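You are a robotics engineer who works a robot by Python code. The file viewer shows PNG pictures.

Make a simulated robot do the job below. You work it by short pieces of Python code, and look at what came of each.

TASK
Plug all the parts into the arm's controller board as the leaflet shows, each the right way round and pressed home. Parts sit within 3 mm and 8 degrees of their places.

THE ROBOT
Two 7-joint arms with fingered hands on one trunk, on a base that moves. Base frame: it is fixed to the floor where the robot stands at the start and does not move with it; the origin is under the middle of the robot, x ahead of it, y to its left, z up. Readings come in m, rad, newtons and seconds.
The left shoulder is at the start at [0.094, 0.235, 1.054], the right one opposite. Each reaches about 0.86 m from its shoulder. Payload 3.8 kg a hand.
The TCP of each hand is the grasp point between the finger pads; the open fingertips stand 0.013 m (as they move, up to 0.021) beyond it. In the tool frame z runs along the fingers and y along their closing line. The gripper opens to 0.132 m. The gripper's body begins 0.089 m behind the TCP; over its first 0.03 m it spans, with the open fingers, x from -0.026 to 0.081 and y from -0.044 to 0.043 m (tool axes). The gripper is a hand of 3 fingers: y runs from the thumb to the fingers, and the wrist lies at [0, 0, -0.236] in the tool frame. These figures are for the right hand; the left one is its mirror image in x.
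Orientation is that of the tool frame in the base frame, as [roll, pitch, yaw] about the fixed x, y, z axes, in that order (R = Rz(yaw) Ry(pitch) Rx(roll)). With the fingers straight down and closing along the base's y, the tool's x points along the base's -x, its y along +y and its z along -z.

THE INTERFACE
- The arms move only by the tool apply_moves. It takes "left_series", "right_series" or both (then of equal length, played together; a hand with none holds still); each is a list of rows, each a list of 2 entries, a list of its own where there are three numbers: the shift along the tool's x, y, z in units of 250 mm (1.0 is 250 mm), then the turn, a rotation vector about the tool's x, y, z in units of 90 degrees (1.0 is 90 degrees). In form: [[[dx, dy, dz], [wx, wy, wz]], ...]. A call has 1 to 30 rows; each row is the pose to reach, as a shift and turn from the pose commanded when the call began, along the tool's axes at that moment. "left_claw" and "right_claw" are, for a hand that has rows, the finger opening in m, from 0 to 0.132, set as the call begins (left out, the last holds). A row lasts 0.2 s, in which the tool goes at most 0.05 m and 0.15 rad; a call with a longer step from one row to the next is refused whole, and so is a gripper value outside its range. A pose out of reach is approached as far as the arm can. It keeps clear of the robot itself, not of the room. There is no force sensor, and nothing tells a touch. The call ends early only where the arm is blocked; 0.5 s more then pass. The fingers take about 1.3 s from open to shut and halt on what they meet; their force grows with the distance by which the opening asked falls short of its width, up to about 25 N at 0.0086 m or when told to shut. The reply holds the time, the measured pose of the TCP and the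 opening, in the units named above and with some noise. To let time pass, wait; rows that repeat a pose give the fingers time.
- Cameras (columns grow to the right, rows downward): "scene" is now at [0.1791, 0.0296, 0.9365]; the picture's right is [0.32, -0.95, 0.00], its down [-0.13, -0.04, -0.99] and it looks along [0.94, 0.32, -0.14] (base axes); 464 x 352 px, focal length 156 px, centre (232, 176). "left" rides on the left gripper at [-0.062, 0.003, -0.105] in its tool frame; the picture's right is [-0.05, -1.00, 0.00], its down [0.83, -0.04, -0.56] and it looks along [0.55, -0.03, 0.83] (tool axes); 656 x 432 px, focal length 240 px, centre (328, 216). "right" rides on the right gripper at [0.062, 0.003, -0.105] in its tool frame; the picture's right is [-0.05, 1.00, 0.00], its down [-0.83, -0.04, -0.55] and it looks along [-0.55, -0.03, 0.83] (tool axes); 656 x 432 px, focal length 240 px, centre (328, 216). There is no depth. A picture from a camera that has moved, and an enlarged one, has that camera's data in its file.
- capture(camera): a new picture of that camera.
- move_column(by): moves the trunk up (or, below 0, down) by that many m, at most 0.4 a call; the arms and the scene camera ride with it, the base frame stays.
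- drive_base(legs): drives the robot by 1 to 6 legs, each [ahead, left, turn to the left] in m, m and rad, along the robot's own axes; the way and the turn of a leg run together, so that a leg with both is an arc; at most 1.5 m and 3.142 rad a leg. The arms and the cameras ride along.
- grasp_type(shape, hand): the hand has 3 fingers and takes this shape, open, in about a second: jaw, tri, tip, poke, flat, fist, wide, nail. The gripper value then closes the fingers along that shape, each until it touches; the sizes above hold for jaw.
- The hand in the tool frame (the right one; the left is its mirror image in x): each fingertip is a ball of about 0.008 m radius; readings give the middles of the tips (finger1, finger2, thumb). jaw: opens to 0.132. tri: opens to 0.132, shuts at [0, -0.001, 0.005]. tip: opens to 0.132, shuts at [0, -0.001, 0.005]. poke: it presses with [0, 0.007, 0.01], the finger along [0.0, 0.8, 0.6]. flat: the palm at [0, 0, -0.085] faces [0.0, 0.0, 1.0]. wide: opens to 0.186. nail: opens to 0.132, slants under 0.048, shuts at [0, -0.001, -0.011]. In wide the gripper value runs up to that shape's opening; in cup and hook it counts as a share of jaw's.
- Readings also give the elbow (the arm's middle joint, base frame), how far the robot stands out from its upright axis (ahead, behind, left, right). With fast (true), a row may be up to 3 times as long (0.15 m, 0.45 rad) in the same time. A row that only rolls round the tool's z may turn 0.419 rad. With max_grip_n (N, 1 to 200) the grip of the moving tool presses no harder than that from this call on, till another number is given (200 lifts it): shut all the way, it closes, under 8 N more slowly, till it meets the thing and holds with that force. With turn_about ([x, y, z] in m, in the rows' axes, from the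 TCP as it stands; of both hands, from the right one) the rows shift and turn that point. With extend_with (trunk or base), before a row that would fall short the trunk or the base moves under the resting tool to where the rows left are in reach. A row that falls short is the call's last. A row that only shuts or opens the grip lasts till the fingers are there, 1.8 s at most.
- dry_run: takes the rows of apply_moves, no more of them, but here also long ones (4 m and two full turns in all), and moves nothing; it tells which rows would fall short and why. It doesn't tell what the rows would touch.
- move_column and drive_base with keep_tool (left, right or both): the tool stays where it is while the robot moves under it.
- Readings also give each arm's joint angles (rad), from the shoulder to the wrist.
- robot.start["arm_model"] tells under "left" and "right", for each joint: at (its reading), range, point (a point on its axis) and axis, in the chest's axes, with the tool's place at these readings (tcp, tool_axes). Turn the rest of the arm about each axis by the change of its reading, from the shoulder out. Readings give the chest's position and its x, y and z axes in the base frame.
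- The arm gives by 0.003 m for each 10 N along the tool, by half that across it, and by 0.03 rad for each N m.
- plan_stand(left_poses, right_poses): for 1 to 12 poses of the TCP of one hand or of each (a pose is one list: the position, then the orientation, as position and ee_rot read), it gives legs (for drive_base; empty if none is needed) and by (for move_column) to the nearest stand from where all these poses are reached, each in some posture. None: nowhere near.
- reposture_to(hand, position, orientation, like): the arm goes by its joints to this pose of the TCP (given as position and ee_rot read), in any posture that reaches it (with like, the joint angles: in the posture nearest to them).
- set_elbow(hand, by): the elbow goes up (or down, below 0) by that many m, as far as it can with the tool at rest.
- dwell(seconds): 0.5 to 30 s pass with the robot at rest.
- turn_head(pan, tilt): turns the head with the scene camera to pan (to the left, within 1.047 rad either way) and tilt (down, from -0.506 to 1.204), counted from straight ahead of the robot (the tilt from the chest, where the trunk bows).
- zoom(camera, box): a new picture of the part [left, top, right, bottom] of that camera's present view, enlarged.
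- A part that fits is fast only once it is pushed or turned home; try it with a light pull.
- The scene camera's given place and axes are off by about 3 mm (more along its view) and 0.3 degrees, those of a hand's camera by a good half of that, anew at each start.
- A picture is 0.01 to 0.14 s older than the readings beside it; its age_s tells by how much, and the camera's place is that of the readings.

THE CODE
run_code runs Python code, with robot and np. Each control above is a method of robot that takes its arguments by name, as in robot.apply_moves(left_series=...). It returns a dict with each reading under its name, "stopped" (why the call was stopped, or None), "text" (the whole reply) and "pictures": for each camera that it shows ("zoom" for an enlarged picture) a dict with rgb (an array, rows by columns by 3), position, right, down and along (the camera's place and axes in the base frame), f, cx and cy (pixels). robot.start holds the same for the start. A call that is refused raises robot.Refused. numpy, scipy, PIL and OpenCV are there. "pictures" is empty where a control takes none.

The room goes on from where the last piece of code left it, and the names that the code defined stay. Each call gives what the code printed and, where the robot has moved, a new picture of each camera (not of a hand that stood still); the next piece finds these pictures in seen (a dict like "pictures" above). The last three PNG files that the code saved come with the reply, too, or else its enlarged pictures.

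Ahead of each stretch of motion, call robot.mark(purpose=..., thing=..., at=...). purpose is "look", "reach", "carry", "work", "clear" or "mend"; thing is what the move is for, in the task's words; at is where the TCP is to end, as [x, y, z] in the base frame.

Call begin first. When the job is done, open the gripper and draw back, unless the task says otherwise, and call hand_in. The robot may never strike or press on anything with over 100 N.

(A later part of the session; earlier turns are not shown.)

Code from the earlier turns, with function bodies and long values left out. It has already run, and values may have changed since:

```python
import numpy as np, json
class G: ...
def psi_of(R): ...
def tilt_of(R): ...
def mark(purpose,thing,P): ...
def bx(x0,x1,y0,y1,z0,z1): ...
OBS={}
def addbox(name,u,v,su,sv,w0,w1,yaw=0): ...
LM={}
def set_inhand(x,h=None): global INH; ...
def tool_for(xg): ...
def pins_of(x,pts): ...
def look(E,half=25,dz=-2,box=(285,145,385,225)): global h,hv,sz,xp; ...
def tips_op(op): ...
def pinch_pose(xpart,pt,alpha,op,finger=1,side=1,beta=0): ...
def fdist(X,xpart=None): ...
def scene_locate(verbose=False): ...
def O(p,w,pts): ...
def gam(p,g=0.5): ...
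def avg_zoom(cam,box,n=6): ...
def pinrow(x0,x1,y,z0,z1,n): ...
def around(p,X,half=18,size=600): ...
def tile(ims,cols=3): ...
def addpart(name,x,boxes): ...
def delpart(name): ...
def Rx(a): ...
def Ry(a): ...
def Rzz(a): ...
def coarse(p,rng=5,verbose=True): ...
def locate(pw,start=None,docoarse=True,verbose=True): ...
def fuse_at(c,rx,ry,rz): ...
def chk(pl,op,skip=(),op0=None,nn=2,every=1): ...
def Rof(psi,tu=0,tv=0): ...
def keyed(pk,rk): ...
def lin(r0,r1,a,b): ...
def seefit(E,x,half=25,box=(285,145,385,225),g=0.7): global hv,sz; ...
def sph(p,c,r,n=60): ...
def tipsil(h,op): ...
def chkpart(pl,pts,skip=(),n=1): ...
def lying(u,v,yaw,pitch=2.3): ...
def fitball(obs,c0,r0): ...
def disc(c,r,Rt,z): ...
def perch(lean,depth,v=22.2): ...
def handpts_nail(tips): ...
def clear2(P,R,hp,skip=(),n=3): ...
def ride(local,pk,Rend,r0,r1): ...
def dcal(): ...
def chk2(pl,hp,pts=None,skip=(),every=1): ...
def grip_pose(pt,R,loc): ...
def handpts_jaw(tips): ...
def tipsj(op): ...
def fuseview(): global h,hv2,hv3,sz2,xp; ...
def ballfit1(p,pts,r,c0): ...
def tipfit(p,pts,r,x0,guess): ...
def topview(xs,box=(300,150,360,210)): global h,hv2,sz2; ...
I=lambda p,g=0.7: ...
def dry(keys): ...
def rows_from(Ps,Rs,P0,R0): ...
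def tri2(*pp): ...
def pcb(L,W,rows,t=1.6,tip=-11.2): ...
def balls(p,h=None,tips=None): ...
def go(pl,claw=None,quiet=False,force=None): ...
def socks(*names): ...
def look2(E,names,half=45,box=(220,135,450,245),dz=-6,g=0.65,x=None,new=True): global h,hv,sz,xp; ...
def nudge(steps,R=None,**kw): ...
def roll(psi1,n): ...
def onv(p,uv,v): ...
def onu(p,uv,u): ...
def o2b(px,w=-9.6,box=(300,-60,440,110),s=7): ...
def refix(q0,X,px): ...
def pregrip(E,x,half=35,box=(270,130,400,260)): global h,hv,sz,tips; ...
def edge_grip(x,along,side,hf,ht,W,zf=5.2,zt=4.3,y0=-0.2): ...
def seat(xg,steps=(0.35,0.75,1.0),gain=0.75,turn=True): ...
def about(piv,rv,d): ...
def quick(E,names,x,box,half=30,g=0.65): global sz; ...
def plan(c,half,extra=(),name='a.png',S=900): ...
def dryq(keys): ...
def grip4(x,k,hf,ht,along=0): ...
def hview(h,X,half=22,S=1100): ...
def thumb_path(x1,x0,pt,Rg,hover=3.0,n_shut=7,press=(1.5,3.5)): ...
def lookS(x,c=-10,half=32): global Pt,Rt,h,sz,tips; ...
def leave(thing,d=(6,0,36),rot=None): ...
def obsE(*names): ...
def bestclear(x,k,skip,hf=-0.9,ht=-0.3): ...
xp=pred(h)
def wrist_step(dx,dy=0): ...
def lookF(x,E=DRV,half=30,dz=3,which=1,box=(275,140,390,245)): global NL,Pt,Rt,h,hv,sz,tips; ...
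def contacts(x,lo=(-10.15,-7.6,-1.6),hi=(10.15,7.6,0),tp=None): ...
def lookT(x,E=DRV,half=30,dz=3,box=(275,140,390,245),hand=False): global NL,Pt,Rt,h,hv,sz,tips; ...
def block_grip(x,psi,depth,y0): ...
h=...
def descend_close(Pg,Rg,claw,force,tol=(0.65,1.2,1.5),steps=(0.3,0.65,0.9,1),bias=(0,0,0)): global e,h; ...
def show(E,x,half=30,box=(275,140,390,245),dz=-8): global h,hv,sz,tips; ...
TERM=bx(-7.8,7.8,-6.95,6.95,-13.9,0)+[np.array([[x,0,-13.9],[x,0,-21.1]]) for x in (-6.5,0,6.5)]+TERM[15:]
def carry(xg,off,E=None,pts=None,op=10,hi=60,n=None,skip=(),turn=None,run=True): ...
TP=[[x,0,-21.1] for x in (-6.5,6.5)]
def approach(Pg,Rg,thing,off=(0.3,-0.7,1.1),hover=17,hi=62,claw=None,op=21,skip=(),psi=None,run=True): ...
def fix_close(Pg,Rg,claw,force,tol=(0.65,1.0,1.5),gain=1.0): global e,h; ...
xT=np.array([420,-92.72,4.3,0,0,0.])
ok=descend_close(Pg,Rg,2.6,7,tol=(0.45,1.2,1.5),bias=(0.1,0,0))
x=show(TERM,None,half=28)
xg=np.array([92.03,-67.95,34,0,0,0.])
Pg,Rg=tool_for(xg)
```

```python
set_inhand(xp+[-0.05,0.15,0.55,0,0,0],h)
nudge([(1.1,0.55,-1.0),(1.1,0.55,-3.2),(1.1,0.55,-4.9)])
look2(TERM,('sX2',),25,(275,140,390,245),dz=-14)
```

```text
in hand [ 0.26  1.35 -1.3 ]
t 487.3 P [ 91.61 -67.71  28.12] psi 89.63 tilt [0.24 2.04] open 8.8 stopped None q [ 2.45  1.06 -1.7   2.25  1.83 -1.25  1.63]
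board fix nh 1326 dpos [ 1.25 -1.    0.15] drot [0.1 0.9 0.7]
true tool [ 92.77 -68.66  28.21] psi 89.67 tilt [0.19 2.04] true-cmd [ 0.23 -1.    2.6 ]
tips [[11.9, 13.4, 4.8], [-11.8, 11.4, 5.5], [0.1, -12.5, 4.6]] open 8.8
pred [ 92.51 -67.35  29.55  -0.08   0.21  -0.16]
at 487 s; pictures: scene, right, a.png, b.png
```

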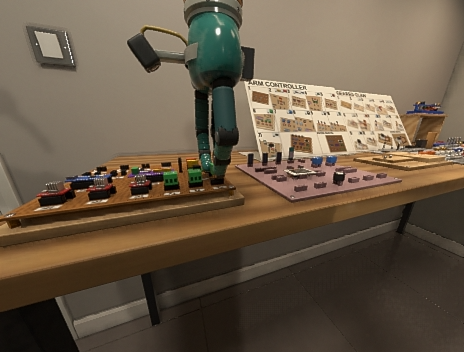

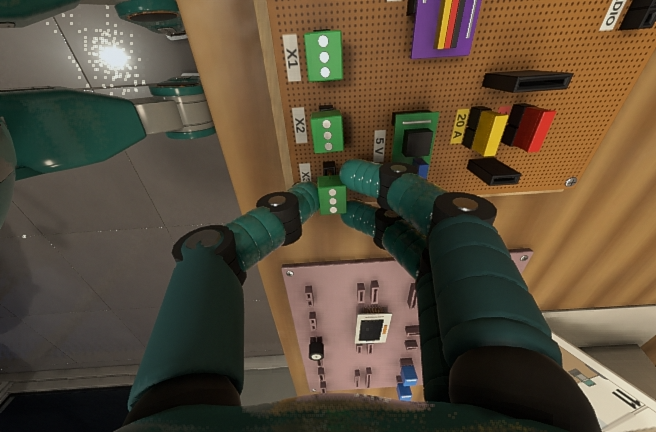

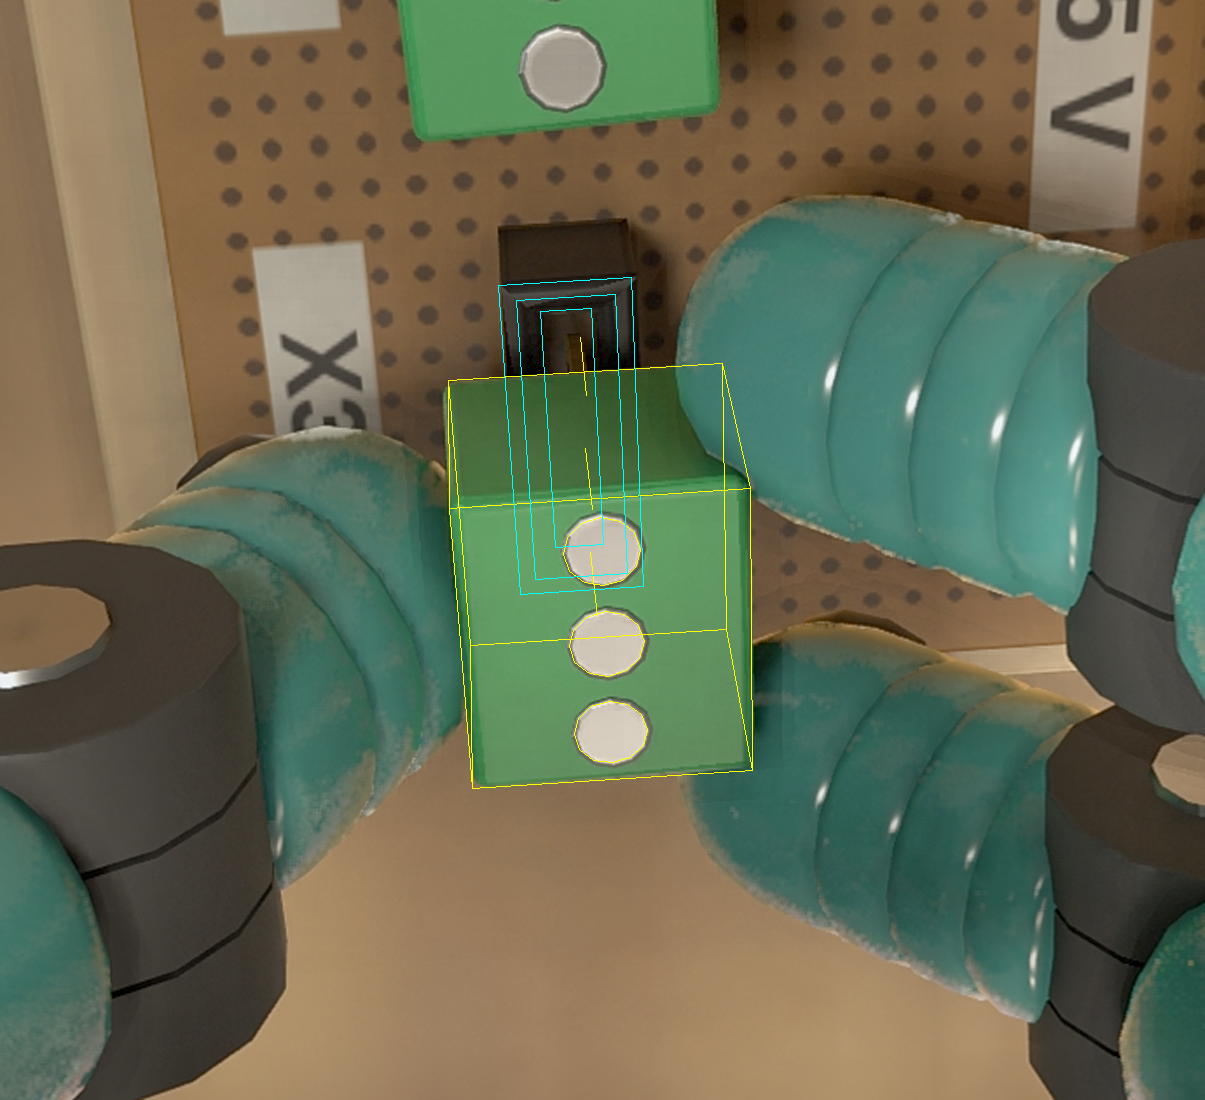

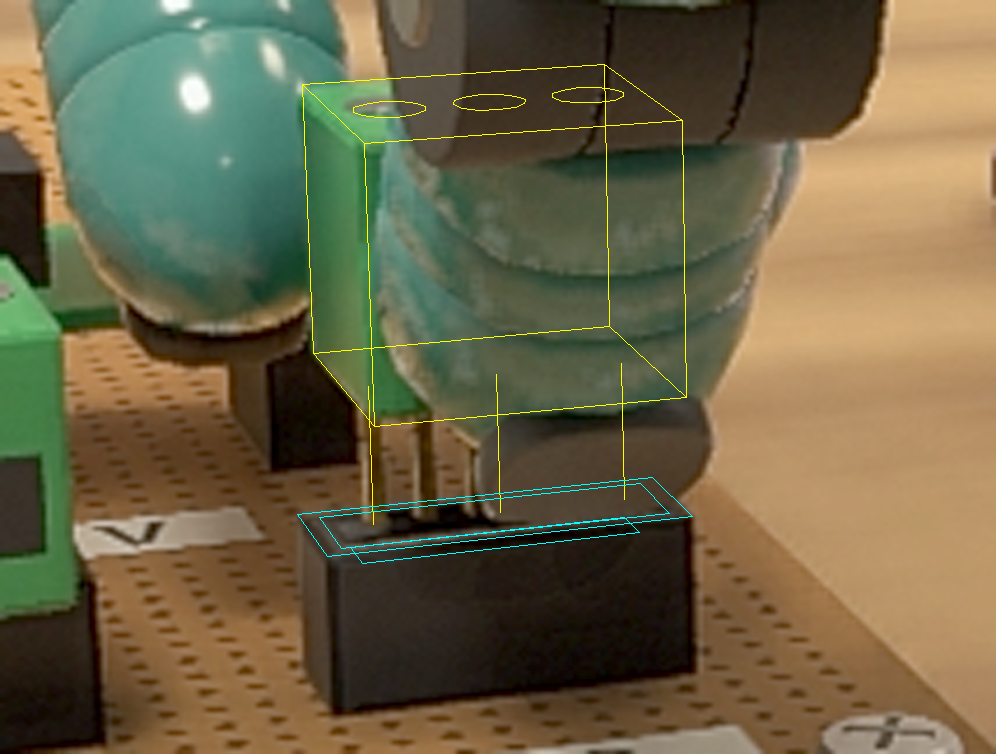

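```python
mark('work','green terminal',G.cmd[0]+[0,0,-7])
nudge([(-0.3,-0.5,-0.3),(-0.4,-0.9,-0.9),(-0.3,-1.3,-1.7),(-0.1,-1.7,-3.2),(0,-2.0,-5),(0.2,-2.3,-7),(0.3,-2.5,-9)],claw=0,force=18)
look2(TERM,('sX2',),25,(275,140,390,245),dz=-12,x=[92.03,-67.95,25.5,0,0,0])
```

```text
t 489.0 P [ 91.93 -68.37  23.52] psi 89.62 tilt [-0.04  2.55] open 9.2 stopped None q [ 2.44  1.06 -1.7   2.26  1.81 -1.24  1.65]
board fix nh 1283 dpos [ 0.66 -0.85 -0.27] drot [-2.7 -1.5  0.9]
true tool [ 92.75 -69.44  23.33] psi 89.68 tilt [0.04 2.4 ] true-cmd [-0.1   0.72  6.73]
tips [[11.6, 12.1, 5.1], [-11.8, 11.4, 5.5], [-0.4, -11.9, 3.3]] open 9.2
pred [ 92.03 -67.95  25.5    0.     0.     0.  ]
at 489 s; pictures: scene, right, a.png, b.png
```

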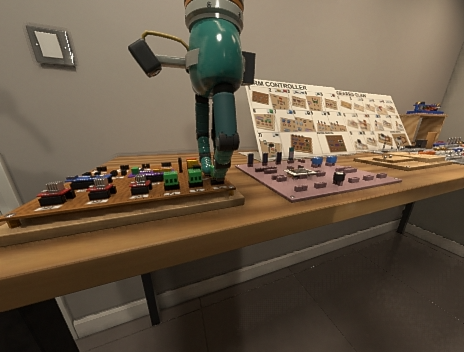

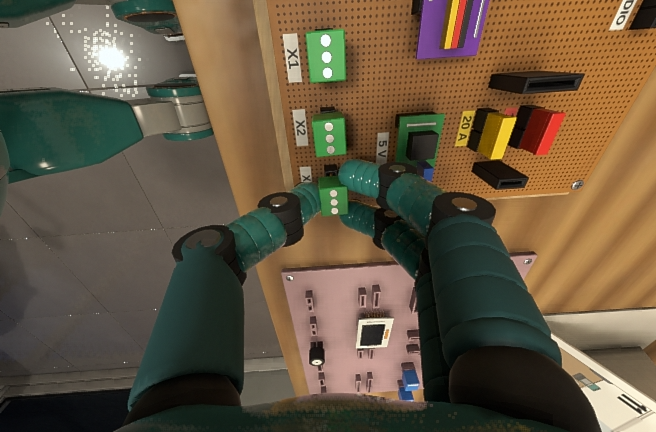

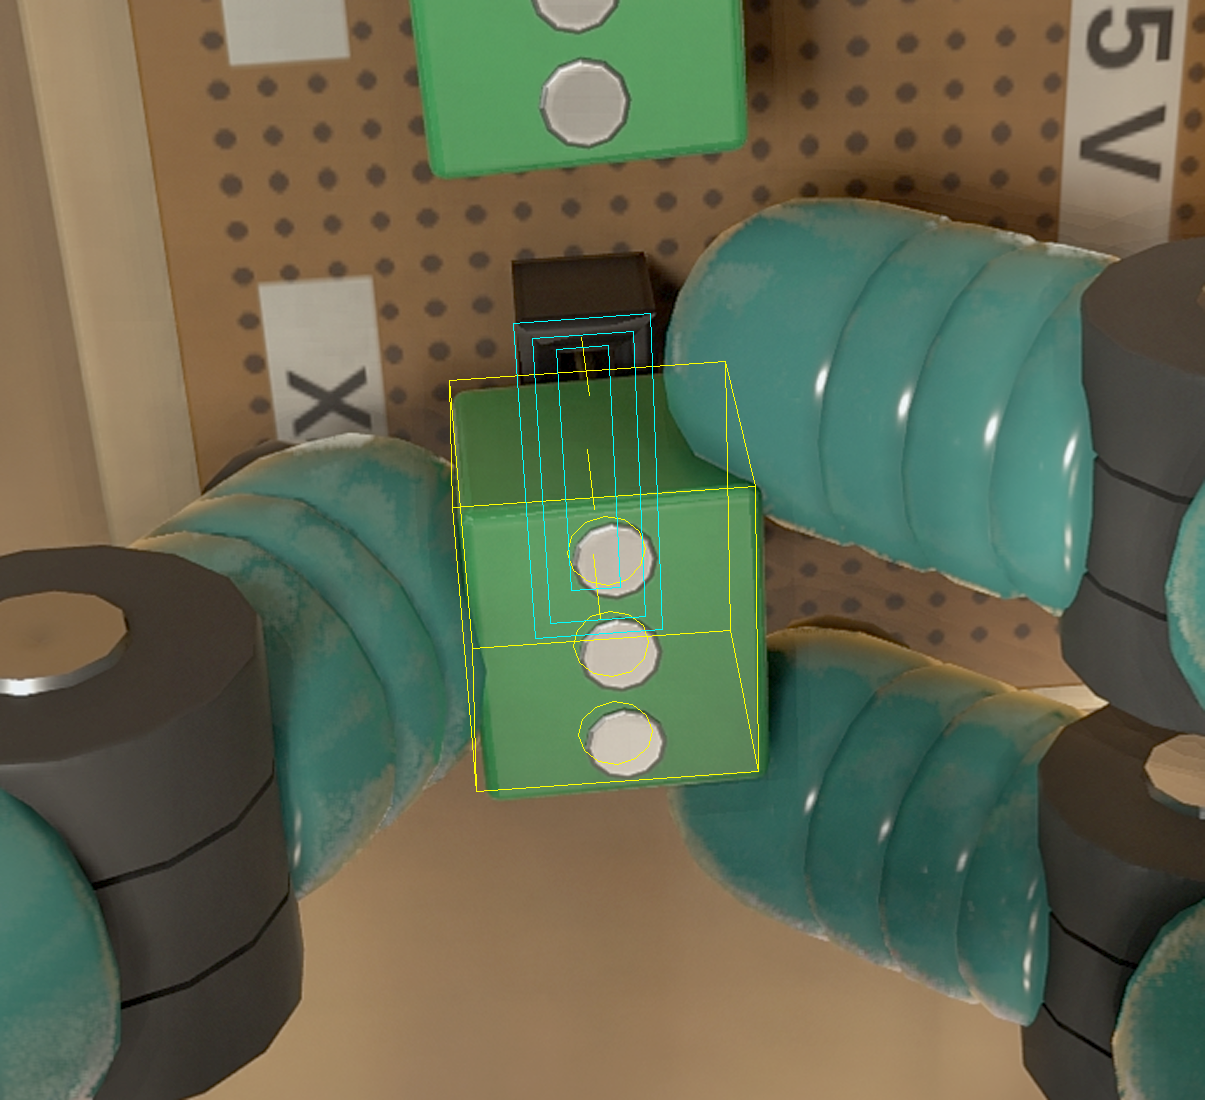

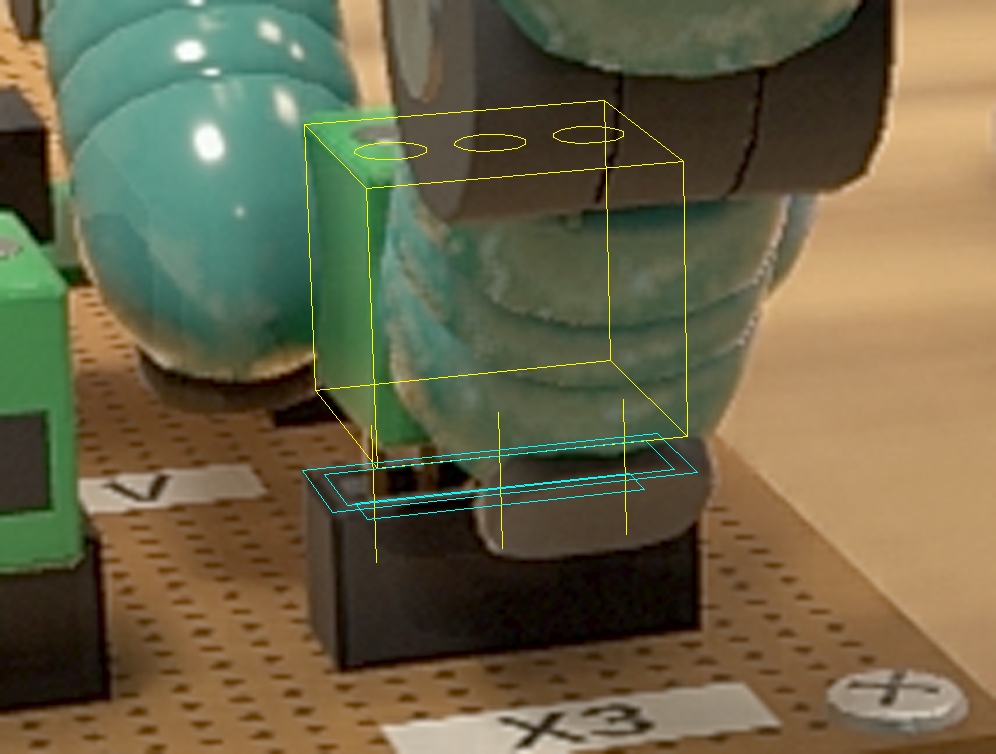

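```python
nudge([(0,-0.1,-0.4),(0.1,-0.2,-1.6),(0.2,-0.3,-3.4),(0.3,-0.3,-5.3),(0.4,-0.3,-7.2)],claw=0,force=22)
look2(TERM,('sX2',),25,(275,140,390,245),dz=-10,x=[92.03,-67.95,22.4,0,0,0])
```

```text
t 490.3 P [ 92.67 -68.54  18.22] psi 89.68 tilt [-0.04  2.73] open 9.9 stopped None q [ 2.43  1.05 -1.71  2.26  1.79 -1.23  1.66]
board fix nh 1228 dpos [ 0.23 -0.7   0.37] drot [-2.1  0.1  0.4]
true tool [ 92.89 -69.44  18.57] psi 89.70 tilt [-0.05  2.61] true-cmd [-0.36  1.02  9.16]
tips [[11.6, 12.1, 5.1], [-12.4, 11.4, 4.5], [0.3, -11.1, 3.3]] open 9.9
pred [ 92.03 -67.95  22.4    0.     0.     0.  ]
at 490 s; pictures: scene, right, a.png, b.png
```

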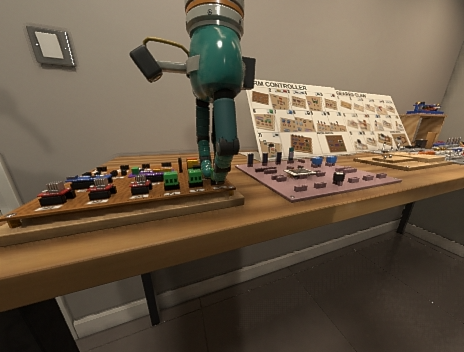

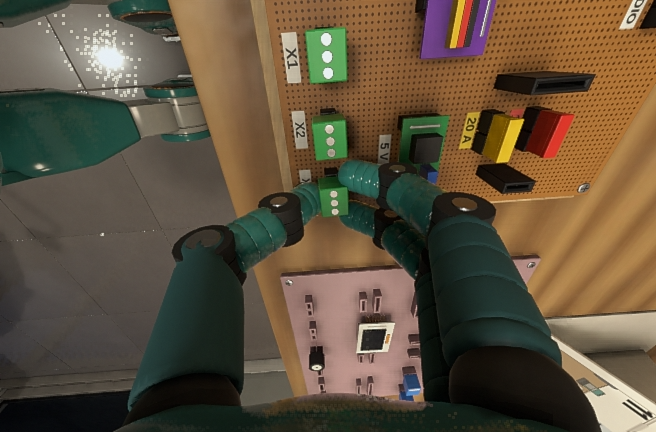

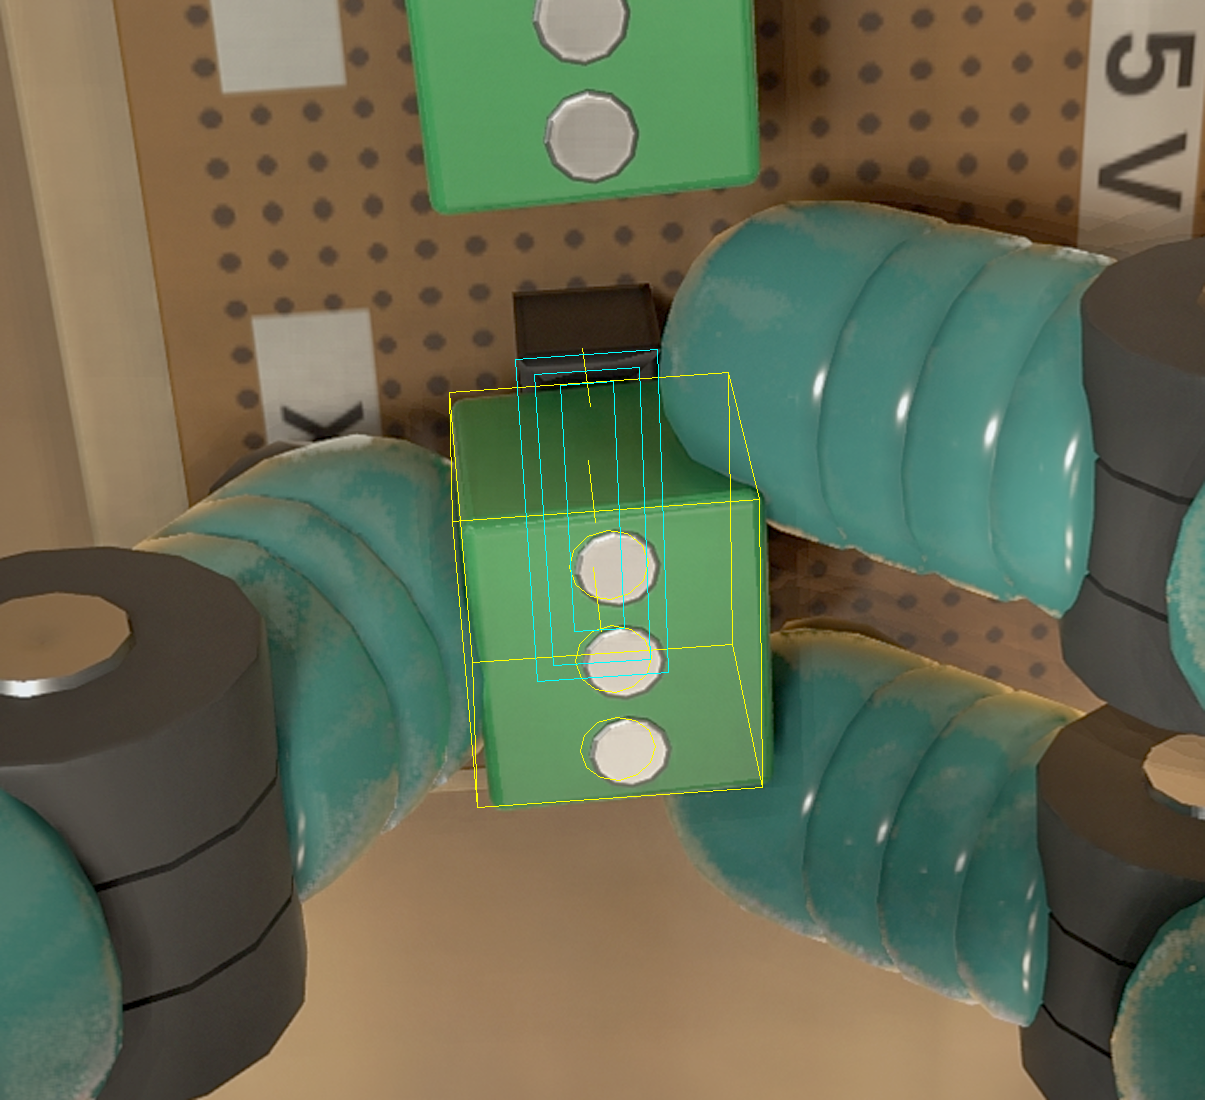

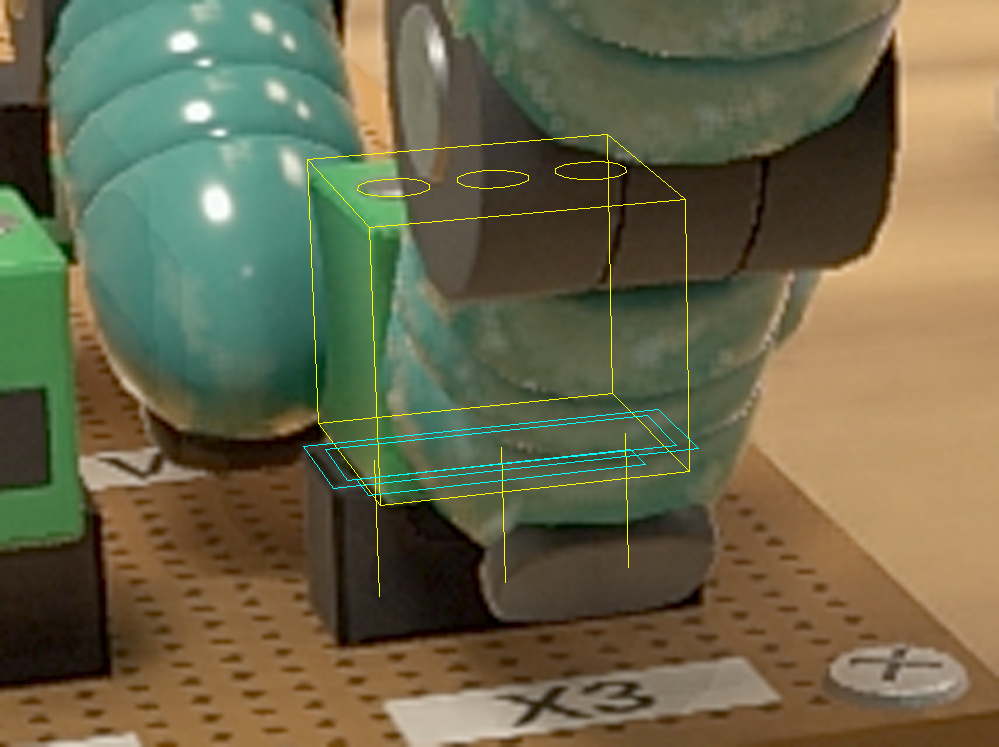

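```python
nudge([(-0.2,0.6,3),(-0.5,1.2,6.5),(-0.7,1.6,8.9)])
look2(TERM,('sX2',),25,(275,140,390,245),dz=-10,x=[92.03,-67.95,22.4,0,0,0])
```

```text
t 491.1 P [ 92.37 -67.38  20.42] psi 89.51 tilt [0.13 2.21] open 9.9 stopped None q [ 2.43  1.05 -1.7   2.26  1.8  -1.24  1.65]
board fix nh 1235 dpos [ 0.38 -1.97 -0.83] drot [-2.3 -1.4  2.9]
true tool [ 92.9  -69.4   19.67] psi 89.69 tilt [0.21 2.08] true-cmd [ 0.36 -0.55  1.37]
tips [[11.6, 12.1, 5.1], [-11.6, 11.6, 5.8], [0.3, -11.1, 3.3]] open 9.9
pred [ 92.03 -67.95  22.4    0.     0.     0.  ]
at 491 s; pictures: scene, a.png, b.png
```

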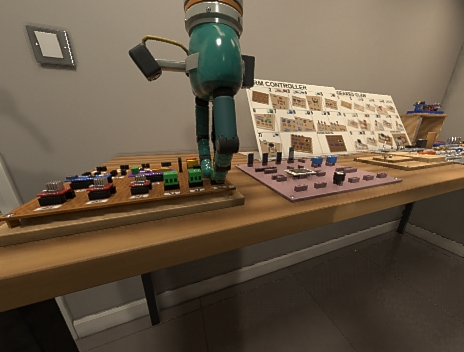

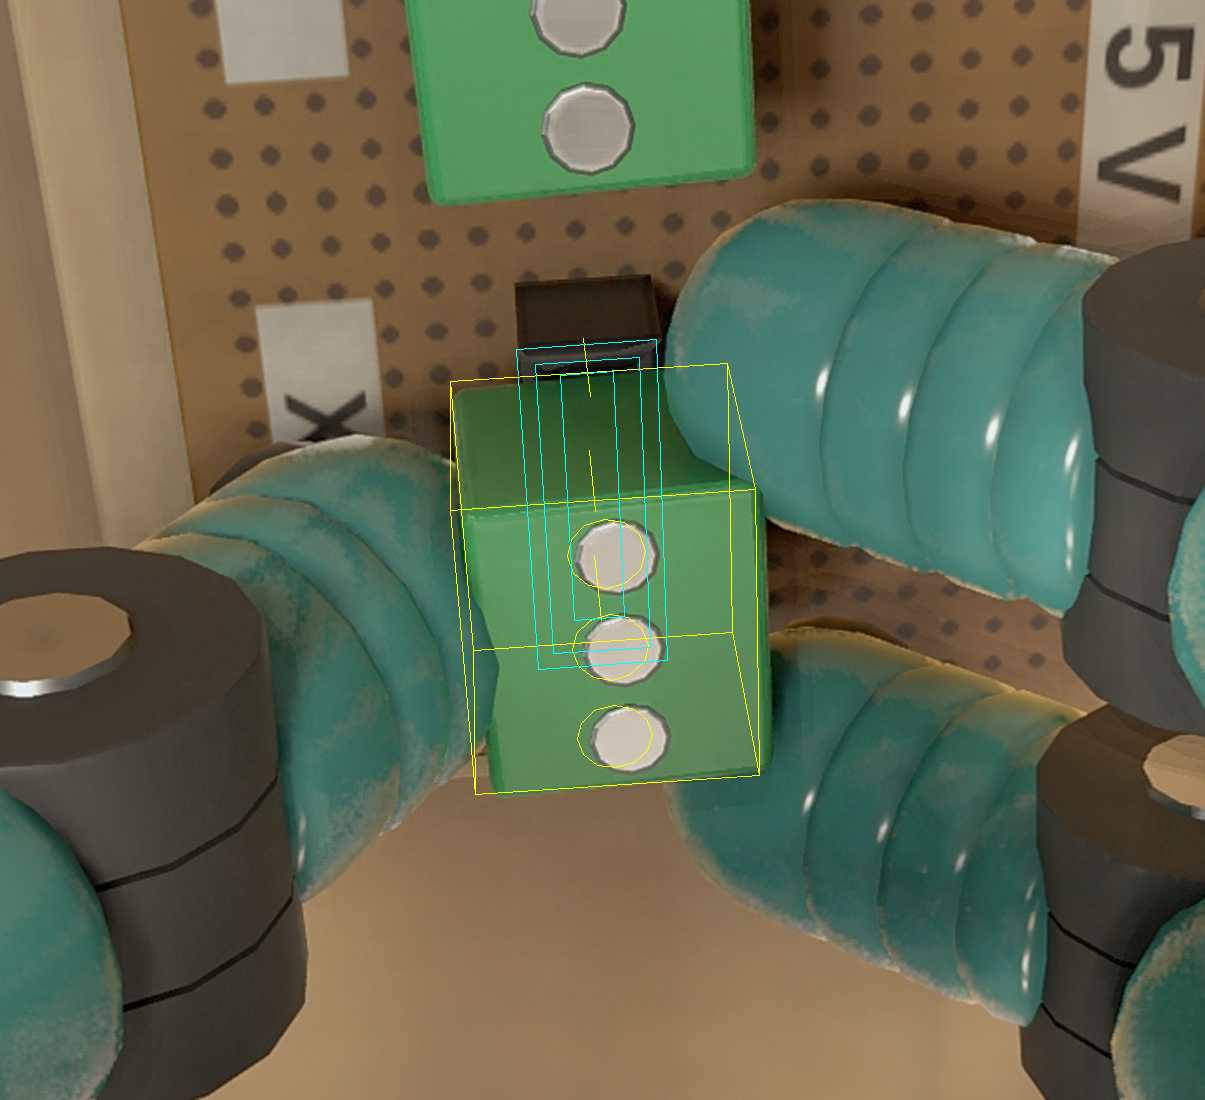

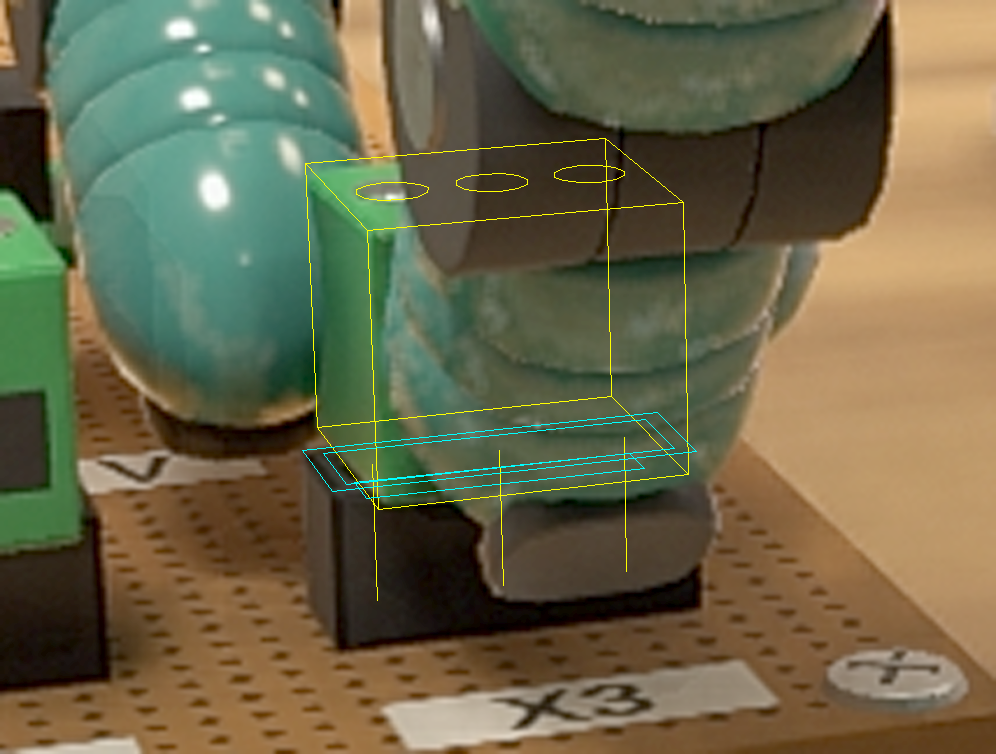

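```python
P0,R0=G.cmd;mark('clear','green terminal',P0+[8,3,36])
a=(psi_of(R0),*tilt_of(R0))
go(keyed([(1,P0+[0,0,-0.5]),(2,P0+[0,0,0.5]),(3,P0+[0,0,8]),(4,P0+[1.5,0.5,22]),(5,P0+[8,3,36])],[(3,*a),(5,90,0,0)]),claw=19,force=200)
addbox('X3',92,-68,15.8,14,8.5,22.5)
look2(TERM,('sX2',),25,(275,100,390,205),dz=-10,x=[92.03,-67.95,22.4,0,0,0])
for k in ['sK0a','sK0b','sK1a','sK1b','sBZ','sC0','sC1','sC2','sRAD','sdispL','sdispR','rel0','rel1','nanoH.0','nanoH.1','nanoH.2','pur.0','pur.1','pur.2']: print(k,OBS[k][0].round(2),(2*OBS[k][1]).round(2))
```

```text
rows 5 max step 15.6 mm 0.019 rad
t 493.2 P [101.1  -65.05  54.92] psi 89.97 tilt [-0.11 -0.15] open 19.1 stopped None q [ 2.46  1.11 -1.64  2.21  1.93 -1.31  1.54]
board fix nh 1441 dpos [ 0.65 -1.69  1.14] drot [-0.9  1.6  1.4]
true tool [101.58 -66.74  55.96] psi 90.05 tilt [-0.21 -0.2 ] true-cmd [ 1.04 -0.89  1.65]
tips [[12.1, 17.5, 5.1], [-12.3, 17.2, 4.6], [0.4, -18.1, 4.1]] open 19.1
pred [ 92.03 -67.95  22.4    0.     0.     0.  ]
sK0a [-95.    28.     4.25] [ 5.8 14.6  8.5]
sK0b [-81.    28.     4.25] [5.8 9.6 8.5]
sK1a [-59.    28.     4.25] [ 5.8 14.6  8.5]
sK1b [-45.    28.     4.25] [5.8 9.6 8.5]
sBZ [-18.    28.     4.25] [ 5.8 13.4  8.5]
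sC0 [-90.    70.     4.25] [13.3  5.8  8.5]
sC1 [-54.    70.     4.25] [13.3  5.8  8.5]
sC2 [-18.    70.     4.25] [13.3  5.8  8.5]
sRAD [20.   70.    4.25] [18.4  5.8  8.5]
sdispL [46.   22.2  11.75] [ 5.9 22.7 23.5]
sdispR [90.   22.2  11.75] [ 6.  14.8 23.5]
rel0 [369.3  17.2  -5.9] [19.  15.3 24.4]
rel1 [417.3  17.2  -5.9] [19.  15.3 24.4]
nanoH.0 [-71.97 -17.95  10.4 ] [44. 18.  4.]
nanoH.1 [-89.67 -17.95  14.5 ] [8.6 7.5 4.2]
nanoH.2 [-57.82 -17.95  13.5 ] [3.7 6.  2.2]
pur.0 [  5.03 -17.95  10.4 ] [60. 25.  4.]
pur.1 [-16.97 -17.95  16.9 ] [ 8. 10.  9.]
pur.2 [ 19.03 -17.95  14.9 ] [26.   7.6  5. ]
at 493 s; pictures: scene, right, a.png, b.png
```

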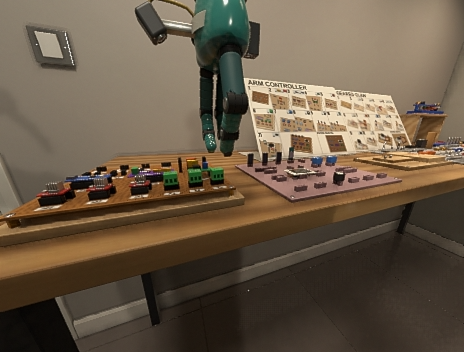

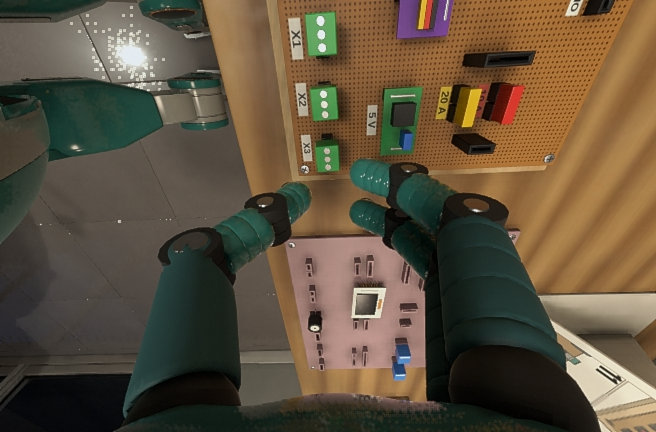

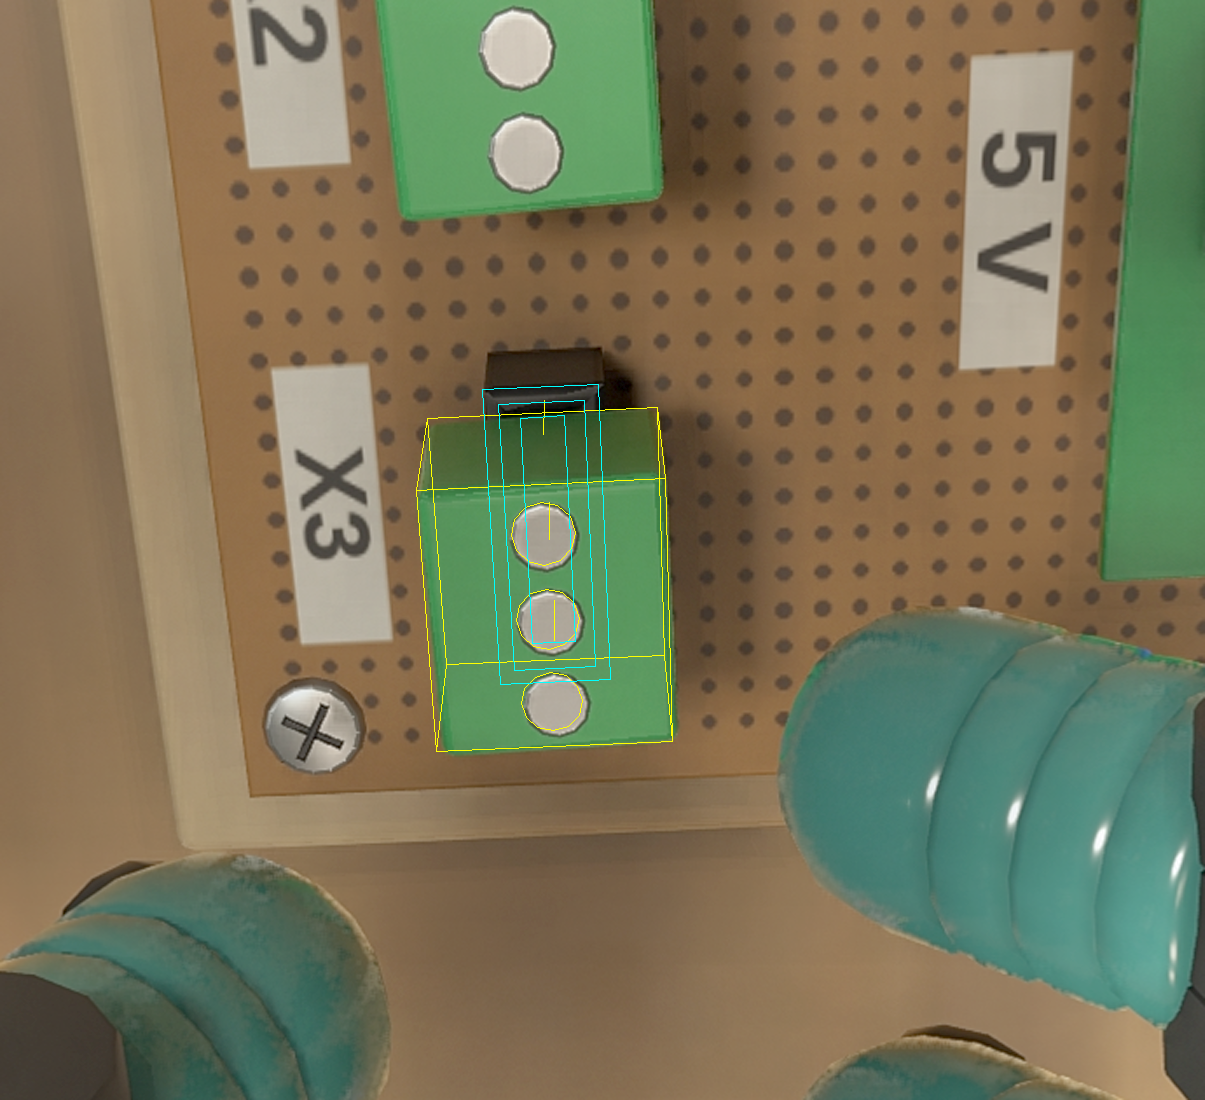

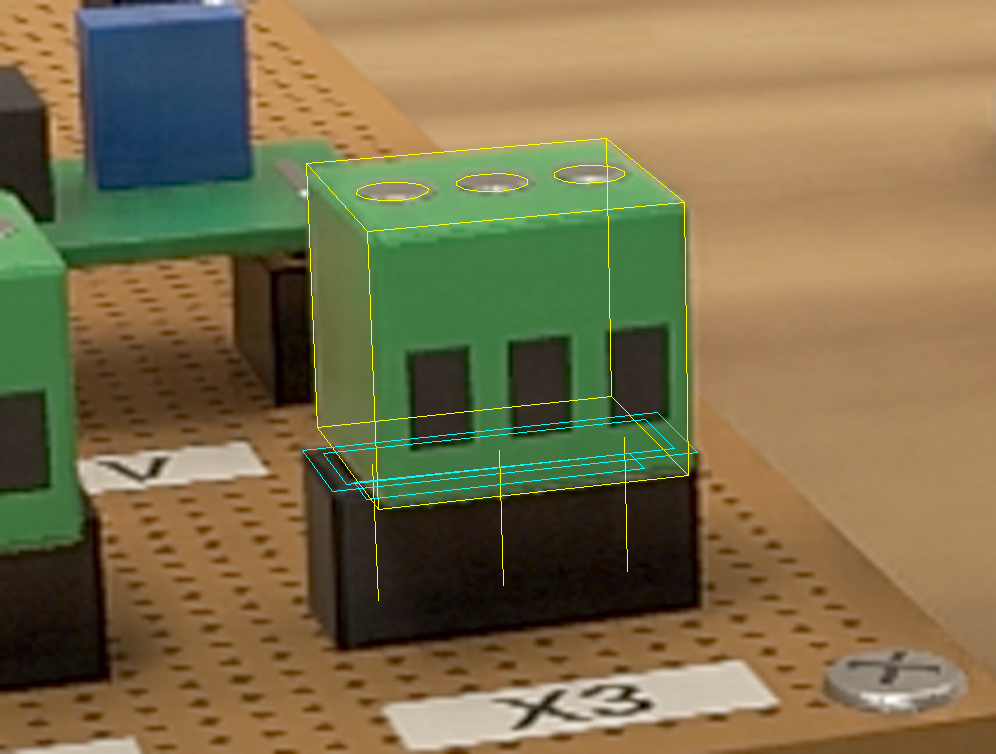

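```python
from PIL import Image
for i,b in enumerate([(246,102,326,162),(290,95,370,155)]):
    z=robot.zoom(camera='scene',box=list(b))['pictures']['zoom'];im=Image.fromarray(z['rgb']);print(im.size);im.resize((im.size[0]*3,im.size[1]*3),Image.LANCZOS).save('l%d.png'%i)
```

```text
(464, 352)
(464, 352)
at 493 s; pictures: l0.png, l1.png
```

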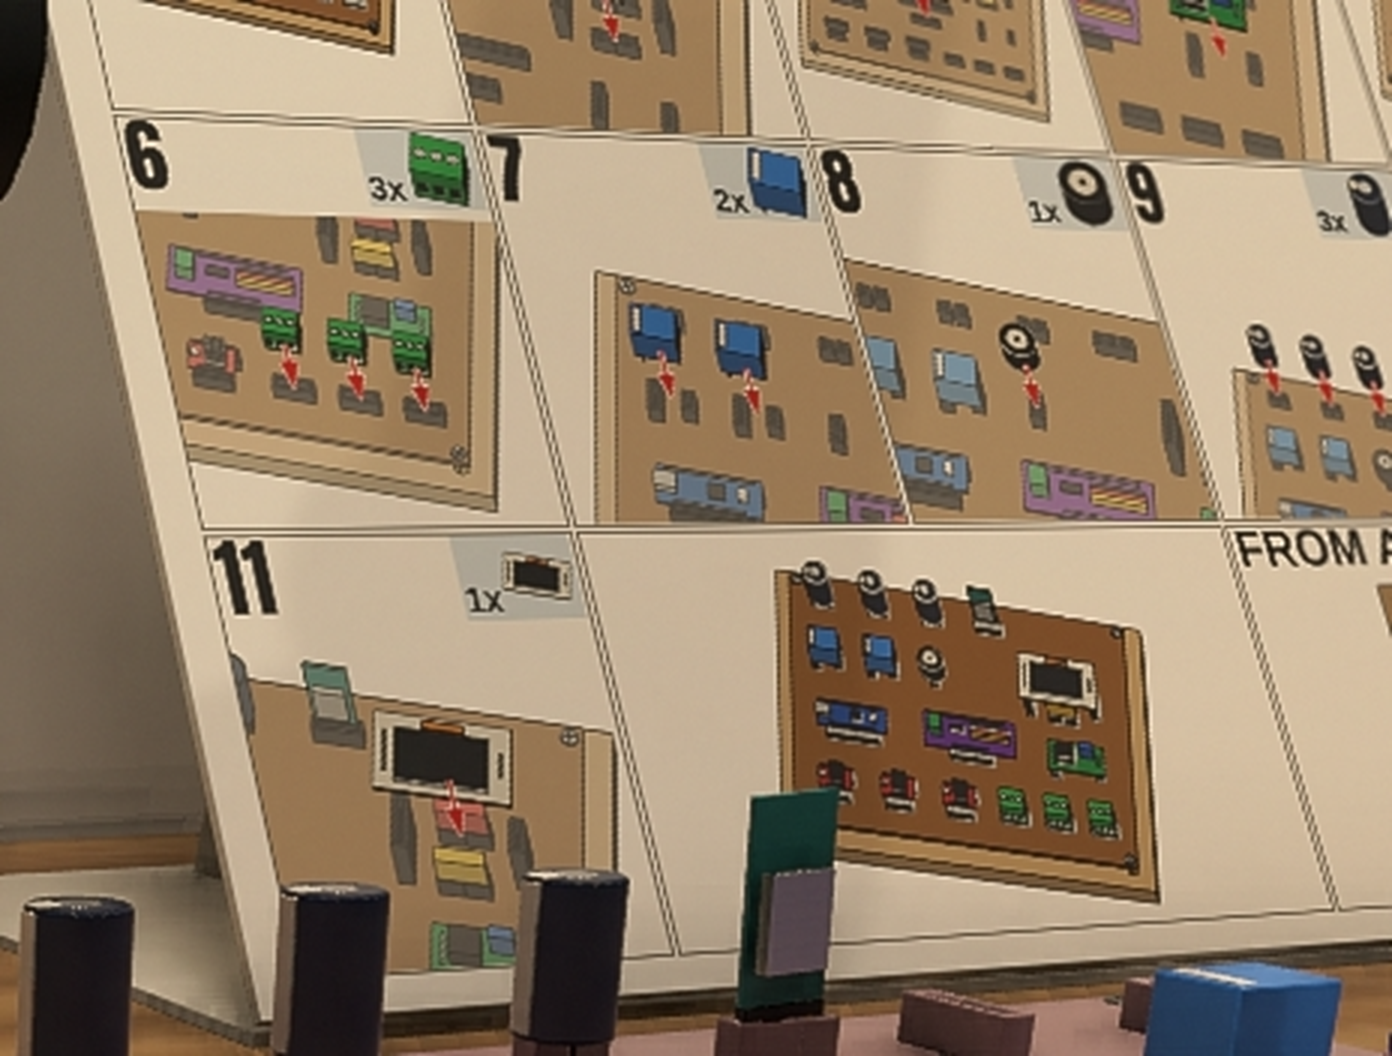

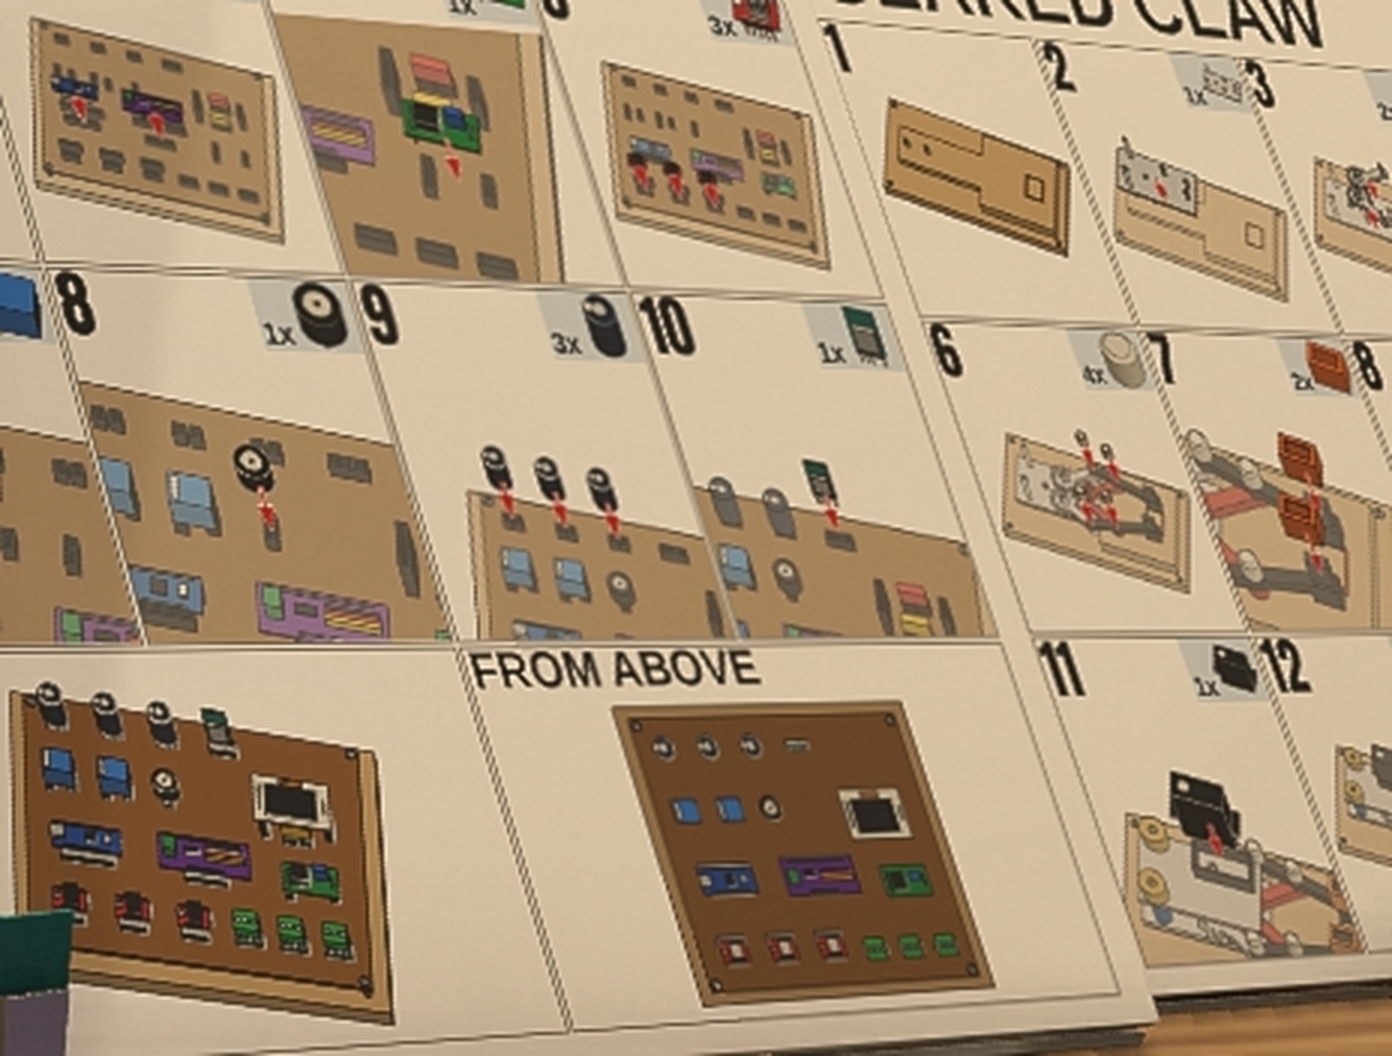

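```python
RELP=np.array([[-7,-4.25,-23.1],[-7,4.25,-23.1],[7,-1.75,-23.1],[7,1.75,-23.1]])
REL=list(bx(-9.5,9.5,-7.65,7.65,-15.9,0))+[np.array([p,p+[0,0,7.2]]) for p in RELP]
xR=np.array([369.3,17.2,6.3,0,0,0.]);Pg,Rg=block_grip(xR,90,5.3,0.6)
print(clear2(Pg,Rg,handpts_jaw(tipsj(23)),skip=('rel0',),n=4))
pl=approach(Pg,Rg,'blue relay',off=(0.2,-1.2,0.6),hover=15,claw=23,op=23)
pregrip(REL,xR,half=28,box=(275,125,390,230))
```

```text
[(9.1, 'tray', 'f1n'), (9.2, 'radio', 'f1m'), (17.3, 'hNa', 'thn'), (19.0, 'hSL', 'f2d')]
rows 11 max step 42.9 mm 0.000 rad
0 [114.9 -62.6  63. ] [(31.6, 'X3', 'th'), (33.5, 'buck.2', 'f1n')] 
3 [225.4 -28.2  63.7] [(56.8, 'disp.0', 'f2n'), (57.3, 'disp.1', 'f2n')] 
6 [335.8   6.2  55.7] [(36.5, 'rel0', 'f2n'), (40.0, 'radio', 'f2d')] 
9 [369.4  16.7  24.2] [(9.5, 'rel0', 'f1'), (13.3, 'radio', 'f1d')] 
10 [370.1  16.9  21.8] [(7.8, 'rel0', 'f1'), (12.6, 'radio', 'f1d')] 
every row is in reach
right fingertips at the last pose, as now bent (base frame): [[0.649, 0.066, 0.86], [0.644, 0.043,
t 495.6 P [369.23  19.76  21.42] psi 89.97 tilt [-0.11 -0.15] open 22.8 stopped None q [ 2.23  1.71 -1.74  1.95  1.81 -1.4   0.67]
tray fix 5 adj [ 0.88 -1.27  0.03 -4.36 -0.05 -0.88] res {} rms 0.08
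true tool [370.12  17.98  21.45] psi 89.92 tilt [-0.11 -0.4 ] true-cmd [1.02 0.18 1.35]
open 22.8 [[11.9, 18.7, 6.1], [-11.6, 19.1, 4.7], [-0.6, -20.7, 4.6]] 
tips in part frame [[-11.07, 19.45, 8.95], [12.43, 19.83, 10.3], [1.38, -19.96, 10.7]]
at 496 s; pictures: scene, right, a.png, b.png
```

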